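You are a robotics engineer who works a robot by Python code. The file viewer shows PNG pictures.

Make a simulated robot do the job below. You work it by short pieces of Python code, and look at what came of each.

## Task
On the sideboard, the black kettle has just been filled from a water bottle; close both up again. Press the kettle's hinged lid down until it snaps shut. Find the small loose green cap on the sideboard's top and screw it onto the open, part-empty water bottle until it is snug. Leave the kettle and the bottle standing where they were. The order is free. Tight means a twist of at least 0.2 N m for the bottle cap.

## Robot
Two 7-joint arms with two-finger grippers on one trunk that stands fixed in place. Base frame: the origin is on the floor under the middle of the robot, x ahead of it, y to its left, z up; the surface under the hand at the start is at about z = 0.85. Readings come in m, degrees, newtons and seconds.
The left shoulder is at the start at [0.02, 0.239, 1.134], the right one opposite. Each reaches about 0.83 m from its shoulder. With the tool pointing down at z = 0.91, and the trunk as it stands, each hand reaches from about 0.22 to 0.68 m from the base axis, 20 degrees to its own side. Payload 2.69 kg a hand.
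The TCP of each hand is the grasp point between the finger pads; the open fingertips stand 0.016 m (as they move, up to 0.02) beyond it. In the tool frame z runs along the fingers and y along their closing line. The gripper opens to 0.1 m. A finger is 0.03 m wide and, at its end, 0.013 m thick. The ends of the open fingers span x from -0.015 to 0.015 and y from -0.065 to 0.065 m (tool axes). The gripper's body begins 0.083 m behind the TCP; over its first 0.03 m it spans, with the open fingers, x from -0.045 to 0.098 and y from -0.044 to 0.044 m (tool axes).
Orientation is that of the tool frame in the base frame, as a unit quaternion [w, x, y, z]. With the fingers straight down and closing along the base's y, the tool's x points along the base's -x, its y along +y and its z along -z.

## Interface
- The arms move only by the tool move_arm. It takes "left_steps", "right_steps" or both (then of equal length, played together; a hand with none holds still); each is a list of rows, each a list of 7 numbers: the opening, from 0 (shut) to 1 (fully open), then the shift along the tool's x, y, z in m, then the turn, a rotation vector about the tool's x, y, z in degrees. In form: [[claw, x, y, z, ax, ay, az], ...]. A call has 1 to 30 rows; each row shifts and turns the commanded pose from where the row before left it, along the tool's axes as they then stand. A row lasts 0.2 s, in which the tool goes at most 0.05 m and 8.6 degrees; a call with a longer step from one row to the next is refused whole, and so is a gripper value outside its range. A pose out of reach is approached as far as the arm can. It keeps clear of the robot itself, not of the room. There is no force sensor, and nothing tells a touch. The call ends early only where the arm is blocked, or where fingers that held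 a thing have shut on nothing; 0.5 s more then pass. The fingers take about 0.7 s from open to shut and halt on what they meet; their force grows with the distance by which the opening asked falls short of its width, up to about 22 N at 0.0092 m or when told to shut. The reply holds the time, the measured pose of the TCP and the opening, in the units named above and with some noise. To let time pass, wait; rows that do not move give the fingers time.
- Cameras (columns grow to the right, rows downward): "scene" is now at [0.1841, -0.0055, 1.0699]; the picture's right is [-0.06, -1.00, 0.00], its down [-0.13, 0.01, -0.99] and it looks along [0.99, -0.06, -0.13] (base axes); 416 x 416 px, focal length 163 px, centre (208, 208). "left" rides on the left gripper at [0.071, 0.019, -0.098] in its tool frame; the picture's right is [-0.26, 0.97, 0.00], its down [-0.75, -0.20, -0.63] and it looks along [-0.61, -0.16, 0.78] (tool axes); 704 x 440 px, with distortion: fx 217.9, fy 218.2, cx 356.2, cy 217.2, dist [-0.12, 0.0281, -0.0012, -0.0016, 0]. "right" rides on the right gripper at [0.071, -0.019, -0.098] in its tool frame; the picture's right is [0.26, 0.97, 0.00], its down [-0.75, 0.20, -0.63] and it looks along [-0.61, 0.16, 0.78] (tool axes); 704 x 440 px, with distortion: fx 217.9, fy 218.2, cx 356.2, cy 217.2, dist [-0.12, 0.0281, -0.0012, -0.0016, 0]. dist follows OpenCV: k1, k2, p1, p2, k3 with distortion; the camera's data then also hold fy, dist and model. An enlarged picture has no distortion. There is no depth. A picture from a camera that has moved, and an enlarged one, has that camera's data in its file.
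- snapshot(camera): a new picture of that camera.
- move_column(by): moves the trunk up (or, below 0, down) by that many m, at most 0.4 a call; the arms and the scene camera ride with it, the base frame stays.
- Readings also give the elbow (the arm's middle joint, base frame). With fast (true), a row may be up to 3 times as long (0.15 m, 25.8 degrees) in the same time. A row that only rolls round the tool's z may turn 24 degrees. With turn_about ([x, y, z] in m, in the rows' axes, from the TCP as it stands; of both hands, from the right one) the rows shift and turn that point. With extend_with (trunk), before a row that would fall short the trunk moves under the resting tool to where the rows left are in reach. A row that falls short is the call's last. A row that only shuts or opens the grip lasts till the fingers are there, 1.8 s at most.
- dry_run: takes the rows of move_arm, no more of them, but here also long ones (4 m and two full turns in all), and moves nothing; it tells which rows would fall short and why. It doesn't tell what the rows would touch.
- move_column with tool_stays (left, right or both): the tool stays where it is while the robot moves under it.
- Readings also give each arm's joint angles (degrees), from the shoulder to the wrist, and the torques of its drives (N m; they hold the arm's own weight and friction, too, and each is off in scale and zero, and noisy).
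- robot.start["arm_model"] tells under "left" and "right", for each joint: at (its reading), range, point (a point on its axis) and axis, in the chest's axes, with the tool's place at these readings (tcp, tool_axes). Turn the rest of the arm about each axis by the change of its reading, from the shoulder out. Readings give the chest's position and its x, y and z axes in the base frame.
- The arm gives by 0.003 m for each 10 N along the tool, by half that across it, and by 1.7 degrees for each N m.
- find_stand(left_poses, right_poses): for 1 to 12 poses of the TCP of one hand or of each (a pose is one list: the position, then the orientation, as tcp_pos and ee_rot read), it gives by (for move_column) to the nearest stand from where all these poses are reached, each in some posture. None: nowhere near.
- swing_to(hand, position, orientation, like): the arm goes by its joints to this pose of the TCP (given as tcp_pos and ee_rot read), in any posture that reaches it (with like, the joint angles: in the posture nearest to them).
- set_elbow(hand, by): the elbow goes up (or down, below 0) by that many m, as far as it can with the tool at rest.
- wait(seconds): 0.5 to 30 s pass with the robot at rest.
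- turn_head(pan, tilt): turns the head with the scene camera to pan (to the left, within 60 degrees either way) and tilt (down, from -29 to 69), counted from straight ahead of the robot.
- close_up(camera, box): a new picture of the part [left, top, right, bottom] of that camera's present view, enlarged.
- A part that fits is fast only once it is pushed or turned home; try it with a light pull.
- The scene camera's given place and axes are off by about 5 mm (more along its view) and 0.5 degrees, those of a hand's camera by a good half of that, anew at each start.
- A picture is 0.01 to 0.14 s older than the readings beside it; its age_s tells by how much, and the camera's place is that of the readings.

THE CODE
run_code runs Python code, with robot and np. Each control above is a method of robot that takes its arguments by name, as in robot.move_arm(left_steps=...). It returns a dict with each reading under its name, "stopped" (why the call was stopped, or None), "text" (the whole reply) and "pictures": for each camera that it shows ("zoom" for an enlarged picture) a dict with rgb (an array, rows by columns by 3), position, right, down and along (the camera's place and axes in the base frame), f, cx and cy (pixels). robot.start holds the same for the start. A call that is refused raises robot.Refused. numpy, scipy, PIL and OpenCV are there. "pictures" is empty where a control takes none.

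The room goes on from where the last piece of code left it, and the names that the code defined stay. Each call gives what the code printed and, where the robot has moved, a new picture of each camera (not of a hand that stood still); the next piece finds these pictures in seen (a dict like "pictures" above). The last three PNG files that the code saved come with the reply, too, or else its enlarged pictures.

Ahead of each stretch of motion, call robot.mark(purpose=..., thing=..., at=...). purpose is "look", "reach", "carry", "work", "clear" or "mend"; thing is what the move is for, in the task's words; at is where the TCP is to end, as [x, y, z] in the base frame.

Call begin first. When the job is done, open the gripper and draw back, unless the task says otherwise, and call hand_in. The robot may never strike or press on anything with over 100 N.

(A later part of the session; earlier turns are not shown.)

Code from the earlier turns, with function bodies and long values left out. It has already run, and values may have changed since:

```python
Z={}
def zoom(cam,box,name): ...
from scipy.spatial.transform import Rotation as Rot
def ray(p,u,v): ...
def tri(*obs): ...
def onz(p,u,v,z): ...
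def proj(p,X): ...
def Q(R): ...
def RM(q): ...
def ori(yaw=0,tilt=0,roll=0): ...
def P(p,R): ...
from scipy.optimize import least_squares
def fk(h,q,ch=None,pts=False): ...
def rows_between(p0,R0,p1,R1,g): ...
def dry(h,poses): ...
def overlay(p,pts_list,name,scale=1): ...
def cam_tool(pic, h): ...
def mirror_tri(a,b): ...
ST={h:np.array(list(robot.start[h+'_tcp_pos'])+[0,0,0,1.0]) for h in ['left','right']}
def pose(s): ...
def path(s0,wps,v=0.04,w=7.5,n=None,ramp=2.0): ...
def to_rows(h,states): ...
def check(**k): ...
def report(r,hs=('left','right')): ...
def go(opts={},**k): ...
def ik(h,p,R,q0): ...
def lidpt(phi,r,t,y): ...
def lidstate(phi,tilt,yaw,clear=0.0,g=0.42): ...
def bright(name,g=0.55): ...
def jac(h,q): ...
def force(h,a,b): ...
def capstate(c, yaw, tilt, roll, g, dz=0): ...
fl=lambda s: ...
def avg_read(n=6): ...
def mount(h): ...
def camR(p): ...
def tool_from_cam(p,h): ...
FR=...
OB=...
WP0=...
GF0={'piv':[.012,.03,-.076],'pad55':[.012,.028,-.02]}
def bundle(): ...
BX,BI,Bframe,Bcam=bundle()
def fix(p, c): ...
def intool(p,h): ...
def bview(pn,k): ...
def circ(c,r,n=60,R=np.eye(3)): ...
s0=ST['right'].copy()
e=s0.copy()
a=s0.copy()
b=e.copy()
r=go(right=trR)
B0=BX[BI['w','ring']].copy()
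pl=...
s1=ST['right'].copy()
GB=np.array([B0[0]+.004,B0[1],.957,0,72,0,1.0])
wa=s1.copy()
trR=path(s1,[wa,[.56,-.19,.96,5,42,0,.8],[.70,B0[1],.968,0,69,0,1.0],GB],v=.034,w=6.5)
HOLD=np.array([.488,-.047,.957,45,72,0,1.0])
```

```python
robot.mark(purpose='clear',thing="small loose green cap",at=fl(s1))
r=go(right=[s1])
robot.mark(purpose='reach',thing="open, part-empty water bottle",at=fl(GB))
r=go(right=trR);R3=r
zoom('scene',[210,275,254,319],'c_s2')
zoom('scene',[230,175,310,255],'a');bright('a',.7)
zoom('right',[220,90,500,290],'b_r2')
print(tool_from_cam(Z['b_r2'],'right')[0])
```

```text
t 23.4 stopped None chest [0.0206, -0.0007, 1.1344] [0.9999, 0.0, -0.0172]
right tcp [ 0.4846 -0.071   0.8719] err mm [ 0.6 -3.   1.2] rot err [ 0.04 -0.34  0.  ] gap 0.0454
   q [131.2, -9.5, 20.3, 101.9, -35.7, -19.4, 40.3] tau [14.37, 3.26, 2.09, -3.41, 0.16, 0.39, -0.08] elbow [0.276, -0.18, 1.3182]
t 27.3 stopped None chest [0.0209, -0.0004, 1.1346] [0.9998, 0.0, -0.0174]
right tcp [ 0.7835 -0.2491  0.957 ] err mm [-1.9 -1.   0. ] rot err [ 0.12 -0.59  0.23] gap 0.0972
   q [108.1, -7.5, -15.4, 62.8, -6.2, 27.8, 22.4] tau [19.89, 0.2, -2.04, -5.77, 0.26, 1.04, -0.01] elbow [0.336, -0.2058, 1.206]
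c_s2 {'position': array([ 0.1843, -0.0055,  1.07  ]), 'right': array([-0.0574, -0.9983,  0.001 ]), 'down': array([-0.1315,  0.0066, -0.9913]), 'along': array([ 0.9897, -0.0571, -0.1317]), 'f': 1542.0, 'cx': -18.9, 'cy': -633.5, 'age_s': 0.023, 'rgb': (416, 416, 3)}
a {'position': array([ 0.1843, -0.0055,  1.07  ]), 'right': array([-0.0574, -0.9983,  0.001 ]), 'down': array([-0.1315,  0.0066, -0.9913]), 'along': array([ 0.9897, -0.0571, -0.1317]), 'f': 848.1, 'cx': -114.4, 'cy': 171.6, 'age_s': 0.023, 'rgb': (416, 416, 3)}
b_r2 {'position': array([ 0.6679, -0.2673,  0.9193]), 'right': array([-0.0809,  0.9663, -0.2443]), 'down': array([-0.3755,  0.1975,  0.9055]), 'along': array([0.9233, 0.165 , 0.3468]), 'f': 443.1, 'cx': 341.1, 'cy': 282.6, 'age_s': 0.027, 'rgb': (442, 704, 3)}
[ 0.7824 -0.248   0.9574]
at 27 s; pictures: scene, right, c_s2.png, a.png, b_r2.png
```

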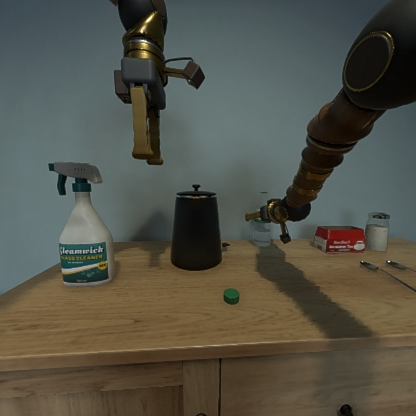

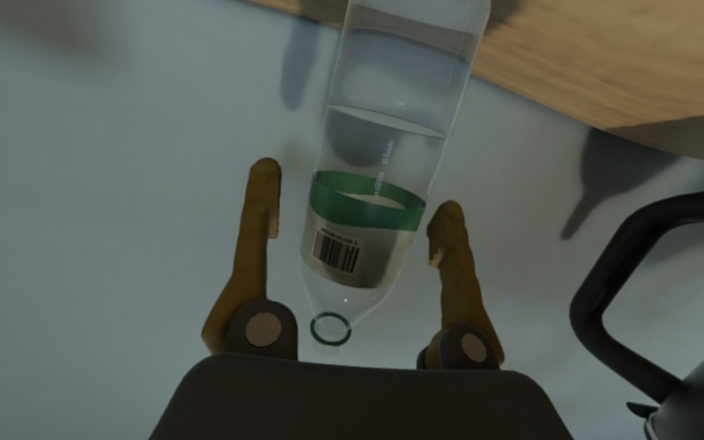

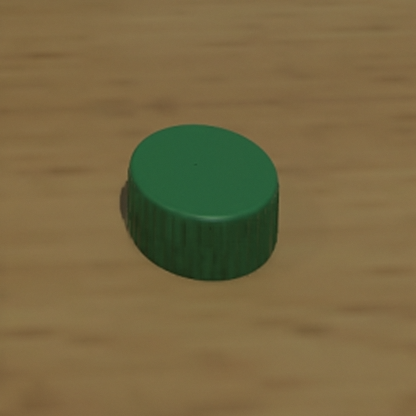

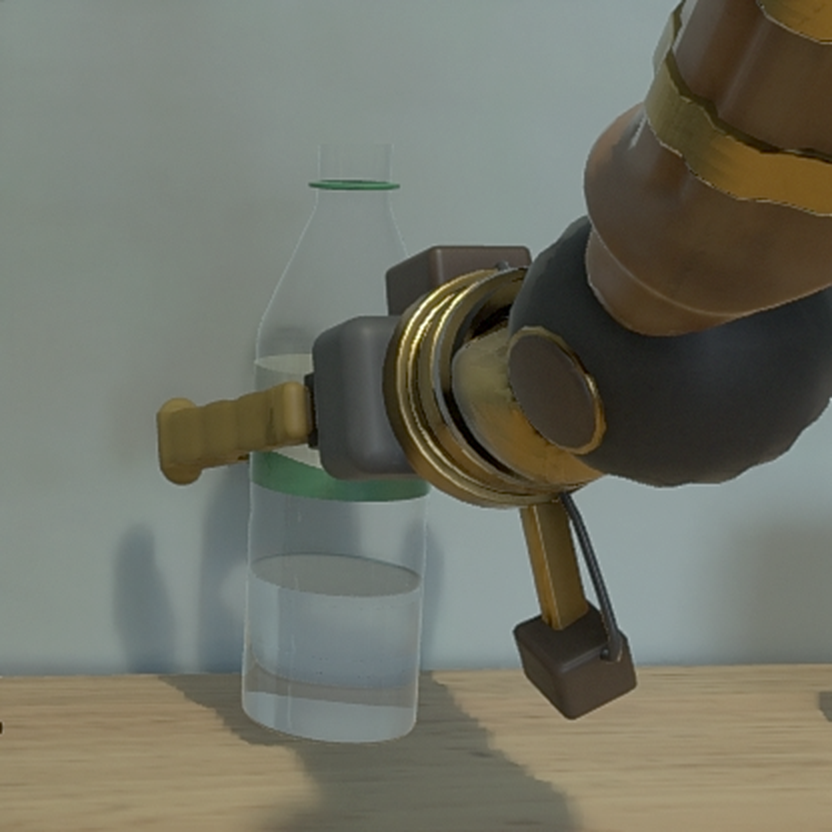

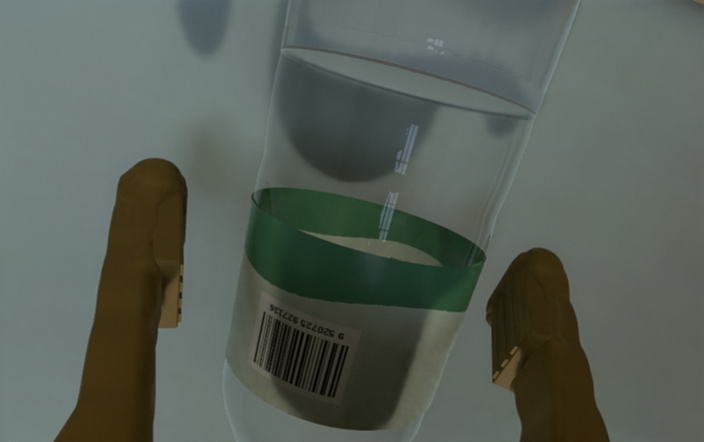

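```python
zoom('right',[295,300,365,355],'ring_r2')
pl=[(circ([B0[0],B0[1],z],rr),c) for z,rr,c in [(B0[2],.0152,'red'),(B0[2]+.0145,.0125,'red'),(.984,.031,'yellow'),(.941,.031,'yellow')]]
overlay(fix('b_r2','right'),pl,'o1',2);overlay(fix('ring_r2','right'),pl,'o2',1)
print('cap',onz(fix('c_s2','scene'),203,170,.8644))
```

```text
ring_r2 {'position': array([ 0.6679, -0.2673,  0.9193]), 'right': array([-0.0809,  0.9663, -0.2443]), 'down': array([-0.3755,  0.1975,  0.9055]), 'along': array([0.9233, 0.165 , 0.3468]), 'f': 1556.3, 'cx': 549.3, 'cy': -602.0, 'age_s': 0.027, 'rgb': (442, 704, 3)}
cap [ 0.4825 -0.0696  0.8644]
at 27 s; pictures: ring_r2.png, o1.png, o2.png
```

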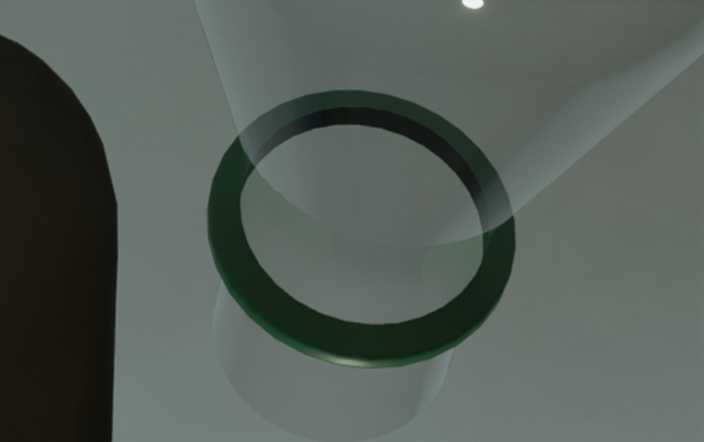

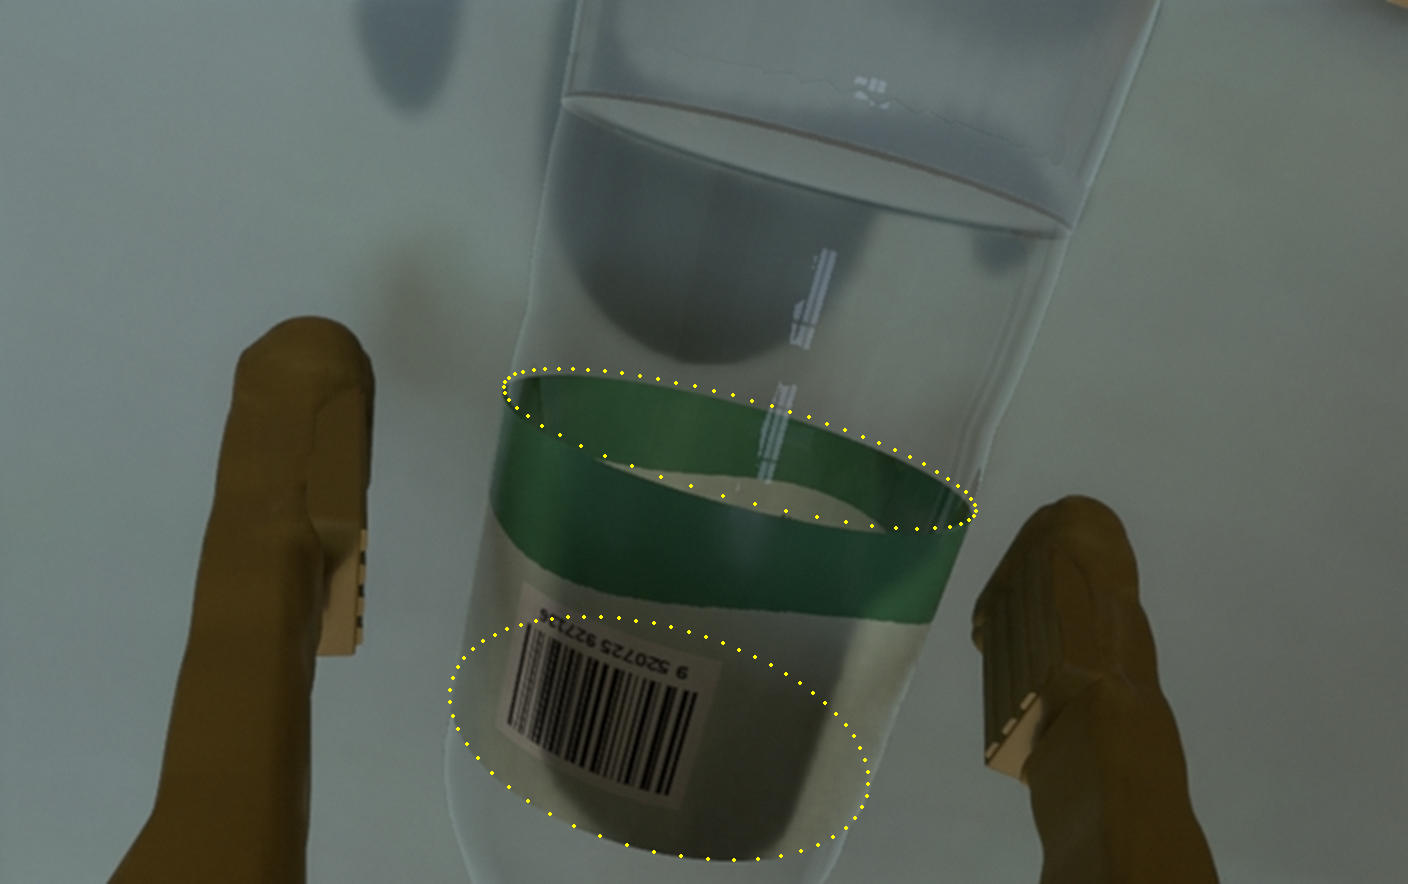

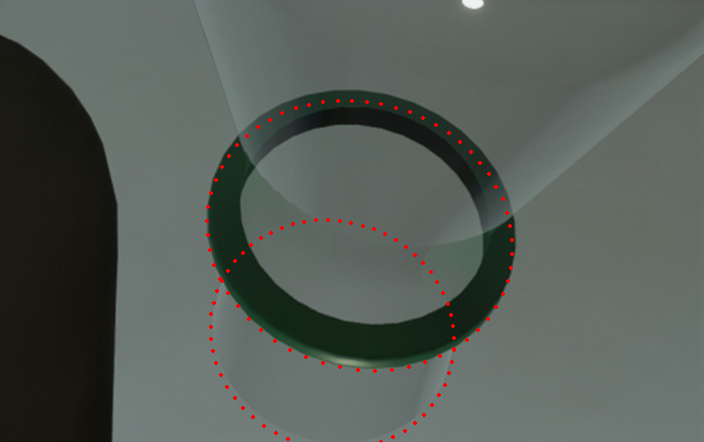

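```python
s=ST['right'].copy();s[6]=.47
r=go(right=[s]);R4=r;GBc=ST['right'].copy()
zoom('right',[220,90,500,290],'b_r3');overlay(fix('b_r3','right'),pl,'o1',1)
C2=onz(fix('c_s2','scene'),203,170,.8644)
pkL=np.array([C2[0],C2[1],.895,0,0,-115,.5])
w=pkL.copy();w[:3]+=[0,.012,.06];w[5]=-112
trL=path(ST['left'],[w,pkL],v=.036)
check(left=trL)
if abs(r['right_finger_gap']-.06)<.006:
    robot.mark(purpose='reach',thing="small loose green cap",at=[float(C2[0]),float(C2[1]),.873])
    r=go(left=trL);R5=r
    zoom('scene',[195,250,265,320],'c_s3');bright('c_s3',.7)
    zoom('left',[270,120,450,260],'c_l3');bright('c_l3',.7)
    print(tool_from_cam(Z['c_l3'],'left')[0])
```

```text
t 28.3 stopped None chest [0.0208, -0.0004, 1.1346] [0.9998, 0.0, -0.0173]
right tcp [ 0.7837 -0.2485  0.9566] err mm [-1.7 -0.4 -0.4] rot err [ 0.   -0.43  0.  ] gap 0.0552
   q [107.9, -7.6, -15.6, 62.5, -5.9, 27.5, 22.3] tau [19.94, 0.19, -1.81, -5.49, 0.23, 1.0, -0.03] elbow [0.3342, -0.2038, 1.2045]
b_r3 {'position': array([ 0.6672, -0.2673,  0.9203]), 'right': array([-0.0794,  0.9657, -0.2472]), 'down': array([-0.3727,  0.2012,  0.9059]), 'along': array([0.9246, 0.164 , 0.3439]), 'f': 443.1, 'cx': 341.1, 'cy': 282.6, 'age_s': 0.04, 'rgb': (442, 704, 3)}
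left_steps 11 max step 0.0322 3.6
every row is in reach
t 31.1 stopped None chest [0.0207, -0.0005, 1.135] [0.9999, 0.0, -0.0172]
left tcp [ 0.4824 -0.0672  0.8945] err mm [-0.1  2.4 -0.5] rot err [ 0.07 -0.32 -0.09] gap 0.0496
   q [119.5, -17.4, 37.2, 70.9, -31.6, -53.5, 168.1] tau [17.3, 3.59, 2.86, -6.51, -0.09, 0.01, 0.11] elbow [0.2945, 0.1257, 1.2635]
c_s3 {'position': array([ 0.1841, -0.0055,  1.0704]), 'right': array([-0.0575, -0.9983,  0.0009]), 'down': array([-0.1313,  0.0066, -0.9913]), 'along': array([ 0.9897, -0.0571, -0.1315]), 'f': 969.3, 'cx': 77.3, 'cy': -249.6, 'age_s': 0.024, 'rgb': (416, 416, 3)}
c_l3 {'position': array([ 0.4955, -0.1417,  0.9938]), 'right': array([-0.985 , -0.1726, -0.0047]), 'down': array([-0.1367,  0.7634,  0.6312]), 'along': array([-0.1054,  0.6224, -0.7756]), 'f': 660.6, 'cx': 338.5, 'cy': 308.0, 'age_s': 0.039, 'rgb': (442, 704, 3)}
[ 0.4834 -0.0693  0.8961]
at 31 s; pictures: scene, right, left, o1.png, c_s3.png, c_l3.png
```

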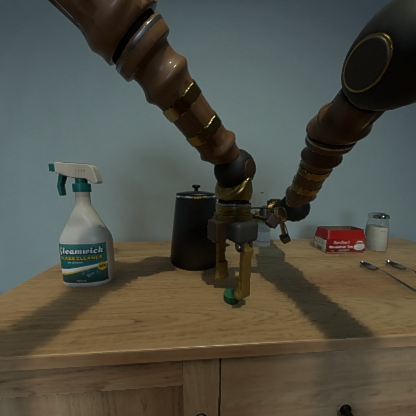

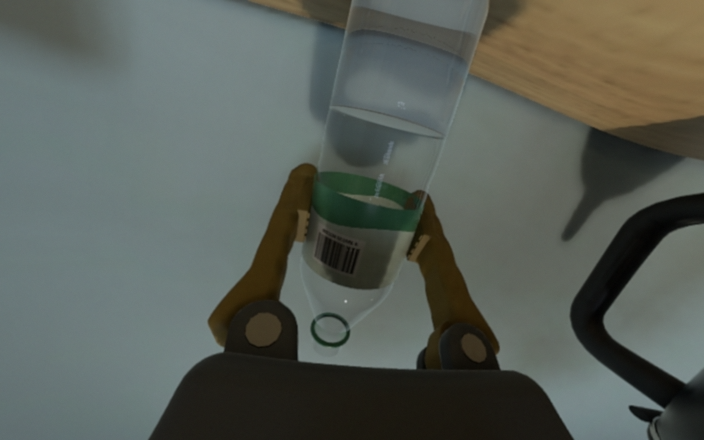

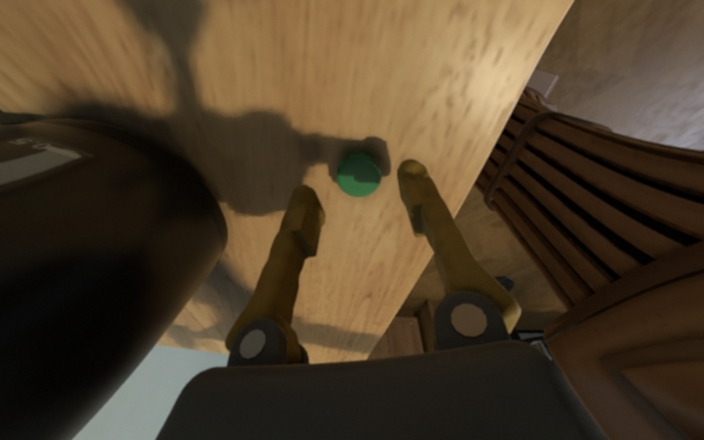

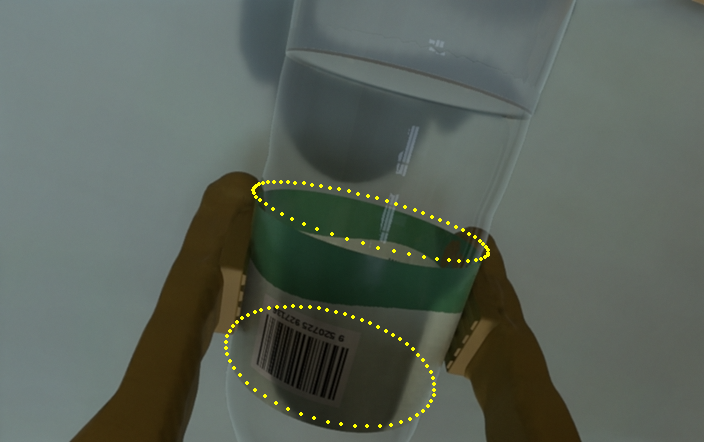

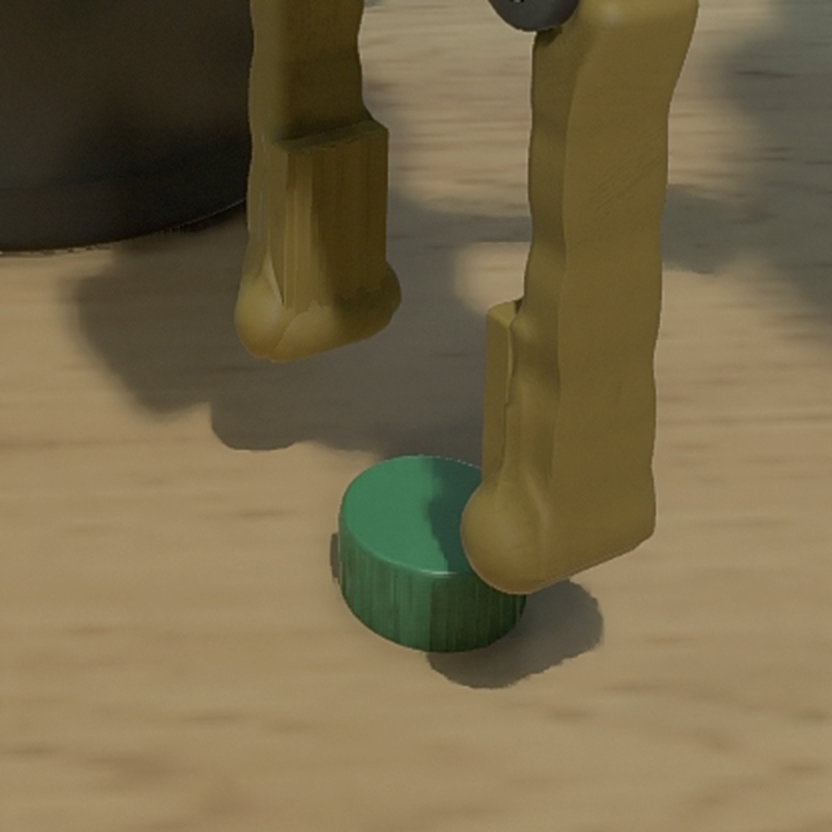

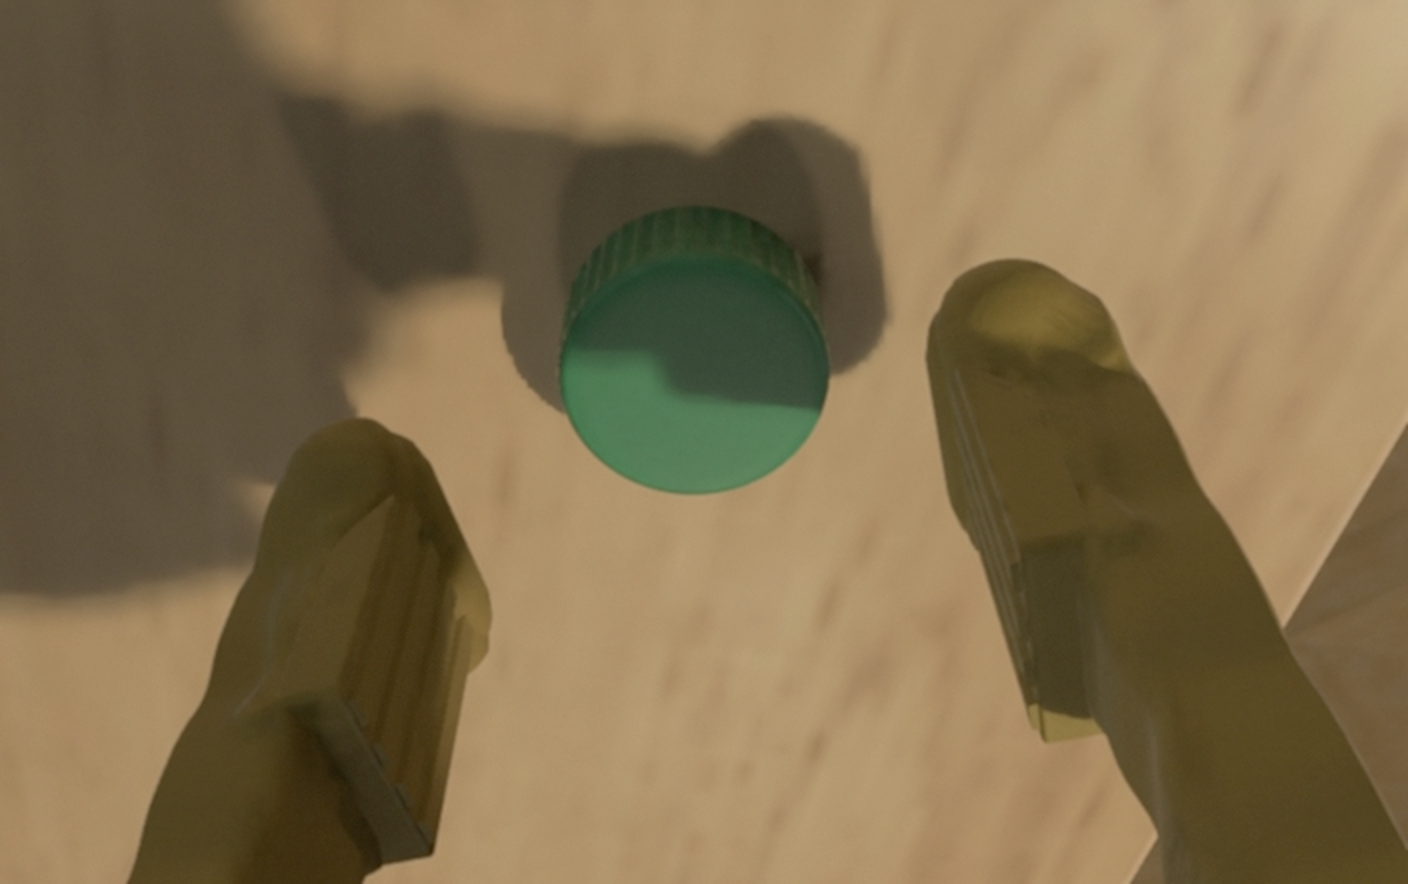

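```python
import inspect
FR['l4']=('left','c_l3',R5['left_tcp_pos']);FR['r2']=('right','b_r2',R3['right_tcp_pos'])
WP0['cap2']=list(C2);GF0['pad50']=[.0102,.027,-.02]
OB=[(a,b,u,v,(pt if isinstance(pt,str) else (pt[0],pt[1],pt[2],1) if len(pt)==3 else pt)) for a,b,u,v,pt in OB]
OB+=[('piv_s','scene',255,195,('r1','pad55',-1,-1)),('c_r1','r1',175,384,('r1','pad55',-1,-1)),
 ('c_s3','scene',144,76,('l4','pad50',-1,-1)),('c_s3','scene',194,64,('l4','pad50',-1,1)),('c_s3','scene',242.5,157,('l4','pad50',1,-1)),
 ('c_l3','l4',169,347,('l4','pad50',-1,1)),('c_l3','l4',216.5,426,('l4','pad50',-1,-1)),('c_l3','l4',510,274,('l4','pad50',1,1)),('c_l3','l4',520,370,('l4','pad50',1,-1)),
 ('c_l3','l4',347,186,'cap2'),('c_s2','scene',203,170,'cap2'),('ring_r2','r2',361,227,'ring')]
def bundle(show=True):
    names=[('cam',c,6) for c in('scene','left','right')]+[('fr',k,6) for k in FR]+[('w',k,3) for k in WP0]+[('g',k,3) for k in GF0]
    idx={};n=0
    for a,b,m in names:idx[a,b]=slice(n,n+m);n+=m
    x0=np.zeros(n)
    for k,v in WP0.items():x0[idx['w',k]]=v
    for k,v in GF0.items():x0[idx['g',k]]=v
    T0={k:tool_from_cam(Z[pn],h) for k,(h,pn,t) in FR.items()}
    def frame(x,k):
        d=x[idx['fr',k]];return T0[k][0]+d[:3],Rot.from_rotvec(d[3:]).as_matrix()@T0[k][1]
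    def cam(x,pn,k):
        if k=='scene':
            d=x[idx['cam','scene']];Rr=camR(Z[pn]);return Z[pn]['position']+Rr@d[:3],Rr@Rot.from_rotvec(d[3:]).as_matrix()
        h=FR[k][0];d=x[idx['cam',h]];p,R=frame(x,k);t,Rm=mount(h);return p+R@(t+Rm@d[:3]),R@Rm@Rot.from_rotvec(d[3:]).as_matrix()
    def res(x,show=False):
        o=[]
        for pn,k,u,v,pt in OB:
            if isinstance(pt,str):X=x[idx['w',pt]]
            else:
                p,R=frame(x,pt[0]);X=p+R@(x[idx['g',pt[1]]]*[pt[3],pt[2],1])
            c,Rr=cam(x,pn,k);Y=Rr.T@(X-c);pp=Z[pn]
            e=np.array([pp['cx']+pp['f']*Y[0]/Y[2]-u,pp['cy']+pp['f']*Y[1]/Y[2]-v])
            if show and np.abs(e).max()>1.5:print(pn,pt,e.round(1),(e/pp['f']*Y[2]*1000).round(2))
            o+=list(e/(3 if pt=='spout' else 1.5))
        o+=list(x[idx['cam','scene']]/[.003,.003,.006,.006,.006,.006])
        for h in('left','right'):o+=list(x[idx['cam',h]]/[.002,.002,.003,.004,.004,.004])
        for k in FR:
            o+=list(x[idx['fr',k]]/[.001,.001,.001,.002,.002,.002])
            o+=list((frame(x,k)[0]-FR[k][2])/.0012)
        o.append((x[idx['w','cap']][2]-x[idx['w','cap2']][2])/.0002)
        return np.array(o)
    s=least_squares(res,x0,x_scale=.001,loss='soft_l1',f_scale=2);res(s.x,show)
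    return s.x,idx,frame,cam
BX,BI,Bframe,Bcam=bundle()
for k,v in BI.items():print(k,BX[v])
p,R=Bframe(BX,'l4');print('tool',p,'cap in tool',R.T@(BX[BI['w','cap2']]-p),'world offset',BX[BI['w','cap2']]-p, 'tool z',R[:,2])
C2=BX[BI['w','cap2']]
overlay(bview('c_l3','l4'),[(circ(C2-[0,0,.001],.0153),'red'),(circ(C2-[0,0,.013],.0153),'yellow')],'o1',2)
```

```text
lid0 spout [-2.7 -0.5] [-0.8  -0.14]
k_r spout [-2.4 -1.4] [-1.67 -0.96]
c_s3 ('l4', 'pad50', -1, -1) [0.6 1.6] [0.22 0.55]
c_s3 ('l4', 'pad50', 1, -1) [-0.2 -2.7] [-0.05 -0.8 ]
c_l3 ('l4', 'pad50', 1, -1) [ 2.3 -0.1] [ 0.37 -0.02]
('cam', 'scene') [-0.0009 -0.0027  0.0045 -0.0022  0.003  -0.0039]
('cam', 'left') [-0.0016 -0.0003 -0.0007  0.0005 -0.0011  0.0016]
('cam', 'right') [-0.0034 -0.0025 -0.0015  0.0038 -0.001   0.0035]
('fr', 'r0') [ 0.0004 -0.0004 -0.0006 -0.0006  0.001  -0.    ]
('fr', 'l0') [-0.0008 -0.0001 -0.0004 -0.0002  0.0002 -0.0001]
('fr', 'l1') [-0.     -0.0002 -0.0008  0.0002  0.0001 -0.0001]
('fr', 'l2') [-0.0001 -0.0001 -0.0003  0.0004  0.0003 -0.0002]
('fr', 'r1') [ 0.0011 -0.0006 -0.0013  0.0005 -0.0005  0.0003]
('fr', 'l3') [ 0.     -0.0002  0.0007  0.      0.     -0.    ]
('fr', 'l4') [-0.0006  0.0011  0.0001  0.0004 -0.0007 -0.0002]
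('fr', 'r2') [ 0.0007 -0.0002 -0.0004 -0.0001  0.0001 -0.    ]
('w', 'cap') [ 0.6702 -0.2772  0.8626]
('w', 'ring') [ 0.7813 -0.2485  1.0481]
('w', 'knot') [ 0.7476 -0.2914  0.8492]
('w', 'lidA') [0.716  0.0408 1.1522]
('w', 'lidB') [ 0.7157 -0.0397  1.152 ]
('w', 'spout') [0.5898 0.0014 1.045 ]
('w', 'cap2') [ 0.483  -0.0702  0.8626]
('g', 'piv') [ 0.0119  0.032  -0.0739]
('g', 'pad55') [ 0.01    0.0292 -0.0199]
('g', 'pad50') [ 0.0101  0.027  -0.0198]
tool [ 0.4827 -0.0682  0.8962] cap in tool [0.0021 0.0008 0.0336] world offset [ 0.0003 -0.002  -0.0336] tool z [ 0.0045  0.0054 -1.    ]
at 31 s; pictures: o1.png
```

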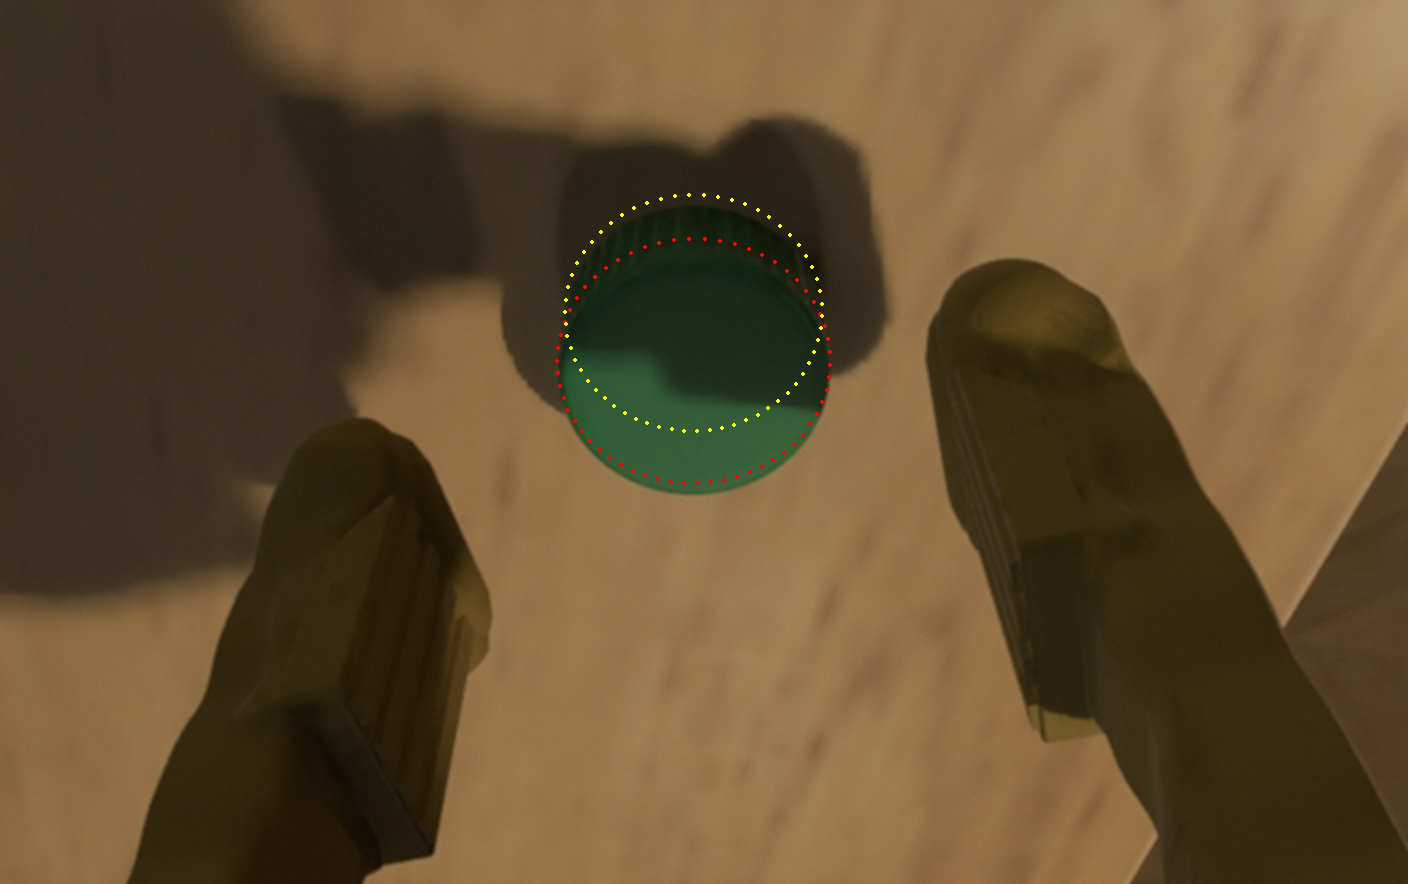

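```python
OB=[(a,b,u,(191 if (a=='c_l3' and pt=='cap2') else v),pt) for a,b,u,v,pt in OB]
BX,BI,Bframe,Bcam=bundle()
p,R=Bframe(BX,'l4');off=BX[BI['w','cap2']]-p;print(off,R.T@off)
s=ST['left'].copy();s[:2]+=off[:2];s[2]+=off[2]-.013+.0205+.0013;s[6]=.44
tr=path(ST['left'],[s],n=4)
check(left=tr)
r=go(left=tr)
s=ST['left'].copy();s[6]=.15
r=go(left=[s]);R6=r
zoom('scene',[195,255,265,325],'a');bright('a',.7)
zoom('left',[270,120,450,260],'c_l4')
overlay(intool('c_l4','left'),[(circ([0,0,.0098],.0153),'red'),(circ([0,0,.0218],.0153),'yellow')],'o1',2)
```

```text
lid0 spout [-2.7 -0.5] [-0.79 -0.14]
k_r spout [-2.4 -1.5] [-1.68 -1.07]
c_s3 ('l4', 'pad50', -1, -1) [0.9 2. ] [0.33 0.69]
c_s3 ('l4', 'pad50', -1, 1) [-0.6  1.7] [-0.23  0.59]
c_s3 ('l4', 'pad50', 1, -1) [ 0.6 -2.2] [ 0.17 -0.64]
c_l3 ('l4', 'pad50', 1, -1) [2.2 0.1] [0.37 0.02]
[ 0.     -0.0015 -0.0336] [0.0015 0.0008 0.0336]
left_steps 4 max step 0.0094 0.0
every row is in reach
t 32.3 stopped None chest [0.0191, -0.001, 1.1328] [0.9999, 0.0, -0.0173]
left tcp [ 0.4813 -0.071   0.8707] err mm [-1.2  0.1  0.5] rot err [ 0.1  -0.06 -0.09] gap 0.0448
   q [115.9, -17.6, 37.4, 69.8, -34.8, -52.5, 169.9] tau [17.85, 4.23, 3.14, -6.25, -0.15, 0.0, 0.1] elbow [0.302, 0.1258, 1.2404]
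t 32.8 stopped None chest [0.0191, -0.0009, 1.1328] [0.9999, 0.0, -0.0173]
left tcp [ 0.4816 -0.0711  0.8706] err mm [-0.9  0.   0.4] rot err [ 0.1  -0.06  0.  ] gap 0.0296
   q [115.8, -17.6, 37.4, 69.6, -34.8, -52.6, 169.8] tau [17.49, 2.98, 3.51, -6.91, 0.04, -0.13, 0.05] elbow [0.302, 0.1258, 1.2404]
a {'position': array([ 0.1842, -0.0055,  1.0694]), 'right': array([-0.0575, -0.9983,  0.001 ]), 'down': array([-0.1314,  0.0066, -0.9913]), 'along': array([ 0.9897, -0.0571, -0.1315]), 'f': 969.3, 'cx': 77.3, 'cy': -279.3, 'age_s': 0.034, 'rgb': (416, 416, 3)}
c_l4 {'position': array([ 0.4958, -0.1428,  0.9695]), 'right': array([-0.9847, -0.1744,  0.0005]), 'down': array([-0.1349,  0.7636,  0.6316]), 'along': array([-0.1104,  0.6218, -0.7754]), 'f': 660.6, 'cx': 338.5, 'cy': 308.0, 'age_s': 0.049, 'rgb': (442, 704, 3)}
at 33 s; pictures: scene, left, a.png, c_l4.png, o1.png
```

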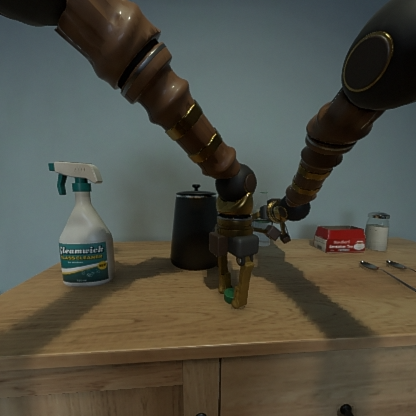

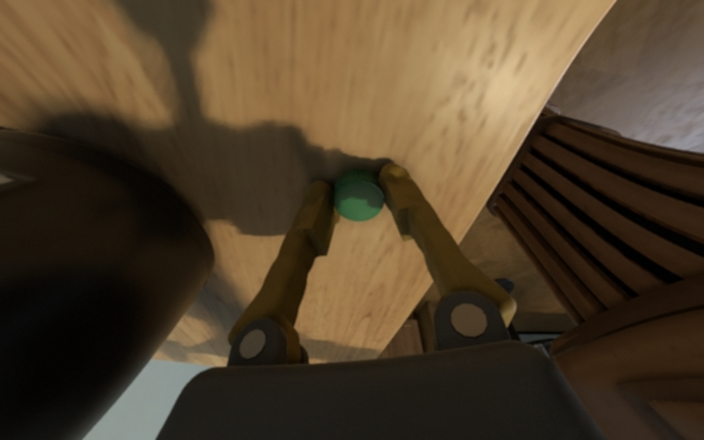

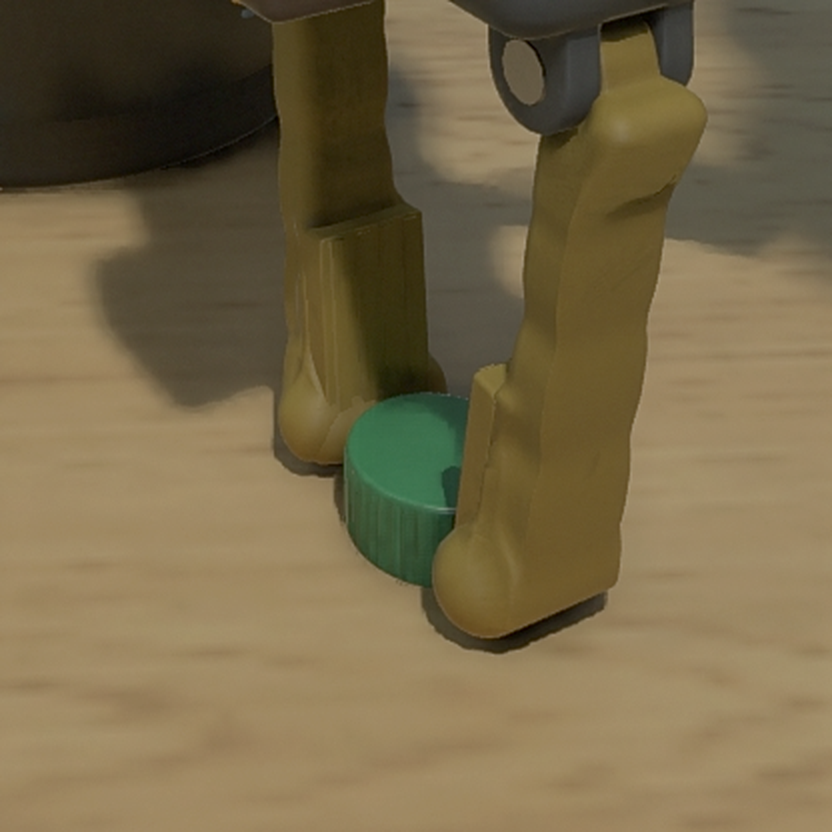

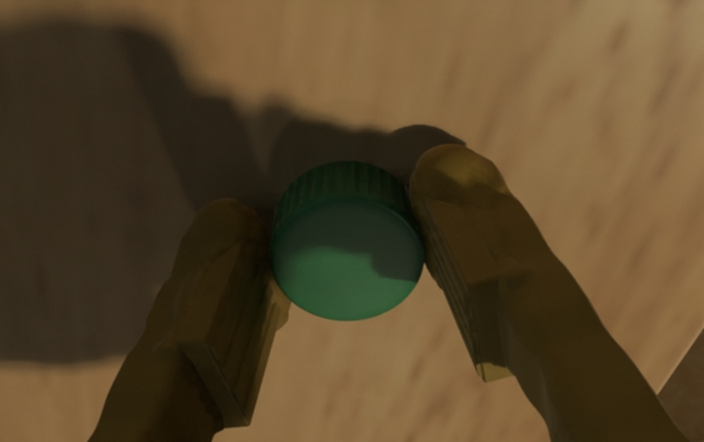

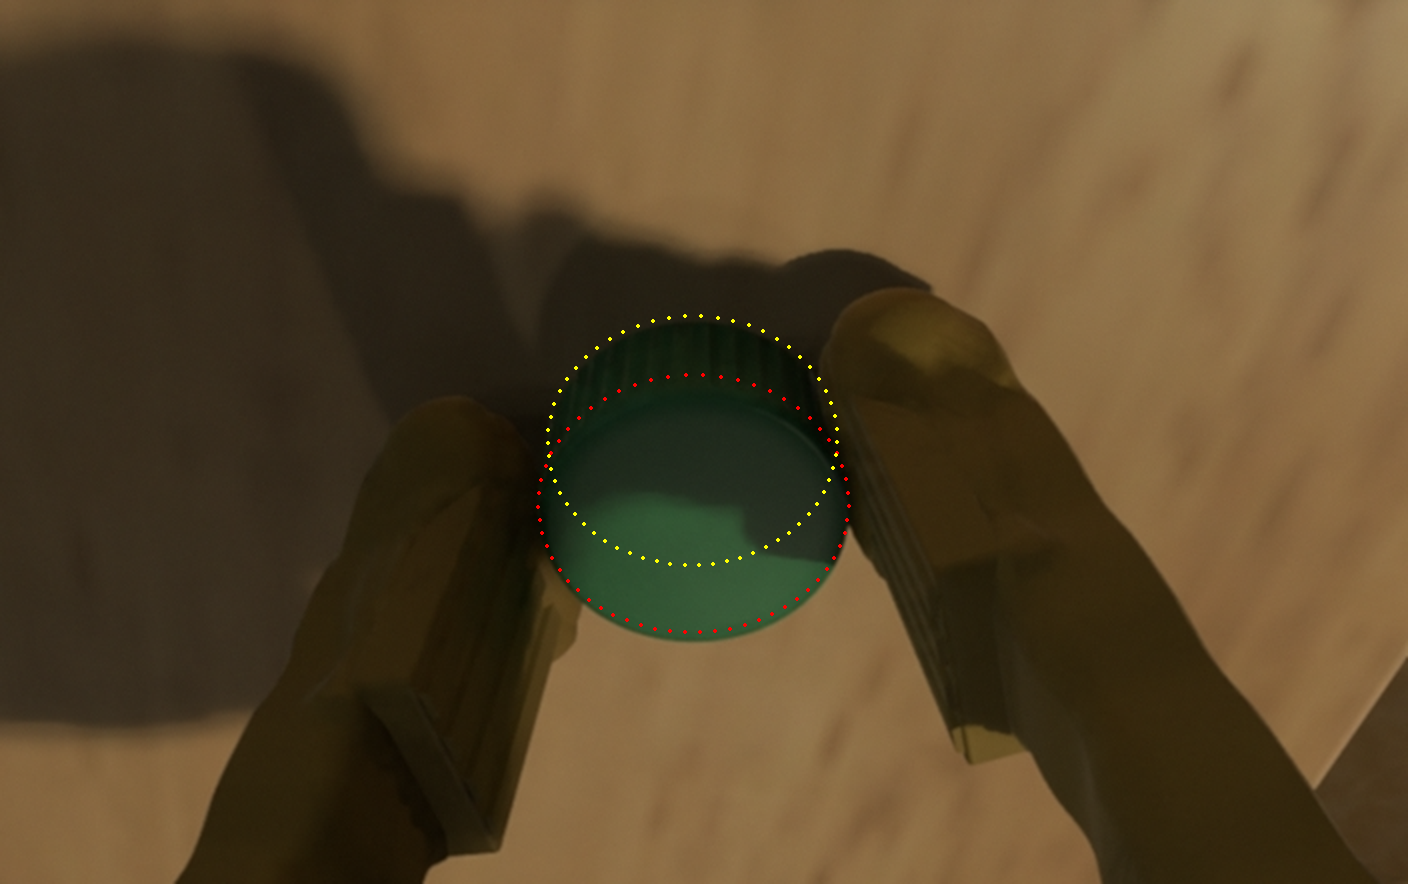

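```python
sL=np.array([.485,-.049,1.112,0,0,-115,.15])
trL=path(ST['left'],[[.4825,-.068,.93,0,0,-115,.15],sL],v=.036)
HOLD=np.array([.487,-.047,.9555,45,72,0,.4])
trR=path(ST['right'],[[.772,-.2478,.971,0,72,0,.4],[.66,-.232,.973,9,72,0,.4],[.545,-.14,.972,31,72,0,.4],[.494,-.060,.968,43.5,72,0,.4],HOLD],v=.028,w=5,ramp=3)
trL=np.r_[trL,[trL[-1]]*(len(trR)-len(trL))]
check(left=trL,right=trR)
print(np.c_[trL[:,:3],trR[:,:4]])
```

```text
left_steps 18 max step 0.0347 0.0
right_steps 18 max step 0.0265 4.1
every row is in reach
[[ 0.4825 -0.0708  0.8791  0.7828 -0.2481  0.9606  0.    ]
 [ 0.4825 -0.0695  0.9052  0.774  -0.2479  0.9705  0.    ]
 [ 0.4825 -0.0673  0.9399  0.7519 -0.2466  0.9719  0.5791]
 [ 0.4827 -0.0646  0.9745  0.7256 -0.2438  0.9725  2.3558]
 [ 0.483  -0.0615  1.009   0.6994 -0.24    0.9728  4.7323]
 [ 0.4836 -0.0578  1.0435  0.6733 -0.2351  0.973   7.4777]
 [ 0.4842 -0.0536  1.078   0.6478 -0.228   0.973  10.5552]
 [ 0.4848 -0.0502  1.1036  0.6245 -0.2157  0.9729 14.2421]
 [ 0.485  -0.049   1.112   0.6032 -0.1998  0.9728 18.239 ]
 [ 0.485  -0.049   1.112   0.5837 -0.182   0.9726 22.3384]
 [ 0.485  -0.049   1.112   0.5653 -0.1629  0.9723 26.4242]
 [ 0.485  -0.049   1.112   0.5477 -0.1431  0.9721 30.4012]
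 [ 0.485  -0.049   1.112   0.5313 -0.1223  0.9717 34.1957]
 [ 0.485  -0.049   1.112   0.517  -0.1     0.971  37.81  ]
 [ 0.485  -0.049   1.112   0.5037 -0.0772  0.9697 41.1965]
 [ 0.485  -0.049   1.112   0.493  -0.0581  0.9674 43.7322]
 [ 0.485  -0.049   1.112   0.4883 -0.0496  0.9587 44.7223]
 [ 0.485  -0.049   1.112   0.487  -0.047   0.9555 45.    ]]
at 33 s; pictures: scene
```

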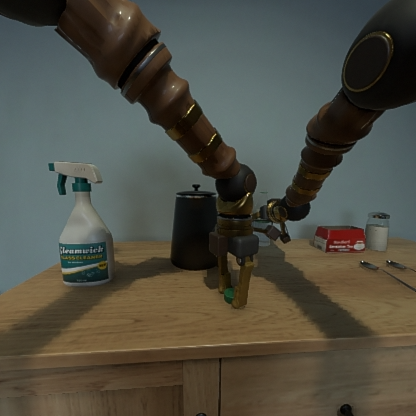

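```python
robot.mark(purpose='carry',thing="water bottle and its green cap",at=fl(HOLD))
r=go(left=trL,right=trR);R7=r
zoom('scene',[188,150,258,220],'n_s1');bright('n_s1',.7)
zoom('left',[290,110,430,240],'n_l1');bright('n_l1',.7)
zoom('right',[285,295,375,385],'n_r1');bright('n_r1',.7)
print(tool_from_cam(Z['n_l1'],'left')[0],tool_from_cam(Z['n_r1'],'right')[0])
```

```text
t 36.9 stopped None chest [0.019, -0.0011, 1.1329] [0.9999, 0.0, -0.0171]
left tcp [ 0.4846 -0.049   1.1128] err mm [-0.4  0.   0.8] rot err [ 0.1  -0.06 -0.09] gap 0.0296
   q [136.9, -10.1, 46.9, 62.7, -25.5, -79.8, 161.9] tau [16.53, 5.1, 3.0, -8.1, -0.05, -0.03, 0.09] elbow [0.248, 0.1612, 1.352]
right tcp [ 0.4887 -0.0465  0.9574] err mm [1.7 0.5 1.9] rot err [-0.22 -0.67 -0.14] gap 0.0552
   q [130.9, -8.9, 5.8, 126.0, -35.0, 70.4, 2.4] tau [12.58, 0.81, 1.13, -0.4, -0.22, 0.6, 0.03] elbow [0.2797, -0.1877, 1.3153]
n_s1 {'position': array([ 0.184 , -0.0057,  1.0695]), 'right': array([-0.0575, -0.9983,  0.0008]), 'down': array([-0.1312,  0.0068, -0.9913]), 'along': array([ 0.9897, -0.0571, -0.1314]), 'f': 969.3, 'cx': 118.9, 'cy': 344.7, 'age_s': 0.035, 'rgb': (416, 416, 3)}
n_l1 {'position': array([ 0.4969, -0.1195,  1.2104]), 'right': array([-0.985 , -0.1722, -0.0012]), 'down': array([-0.134 ,  0.7626,  0.6328]), 'along': array([-0.108 ,  0.6236, -0.7743]), 'f': 713.4, 'cx': 337.9, 'cy': 365.6, 'age_s': 0.049, 'rgb': (442, 704, 3)}
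n_r1 {'position': array([ 0.42  , -0.1411,  0.9196]), 'right': array([-0.7331,  0.6301, -0.2561]), 'down': array([-0.4127, -0.1128,  0.9039]), 'along': array([0.5407, 0.7683, 0.3427]), 'f': 930.2, 'cx': 472.8, 'cy': -337.8, 'age_s': 0.039, 'rgb': (442, 704, 3)}
[ 0.4844 -0.0469  1.1129] [ 0.4879 -0.0467  0.9572]
at 37 s; pictures: scene, right, left, n_s1.png, n_l1.png, n_r1.png
```

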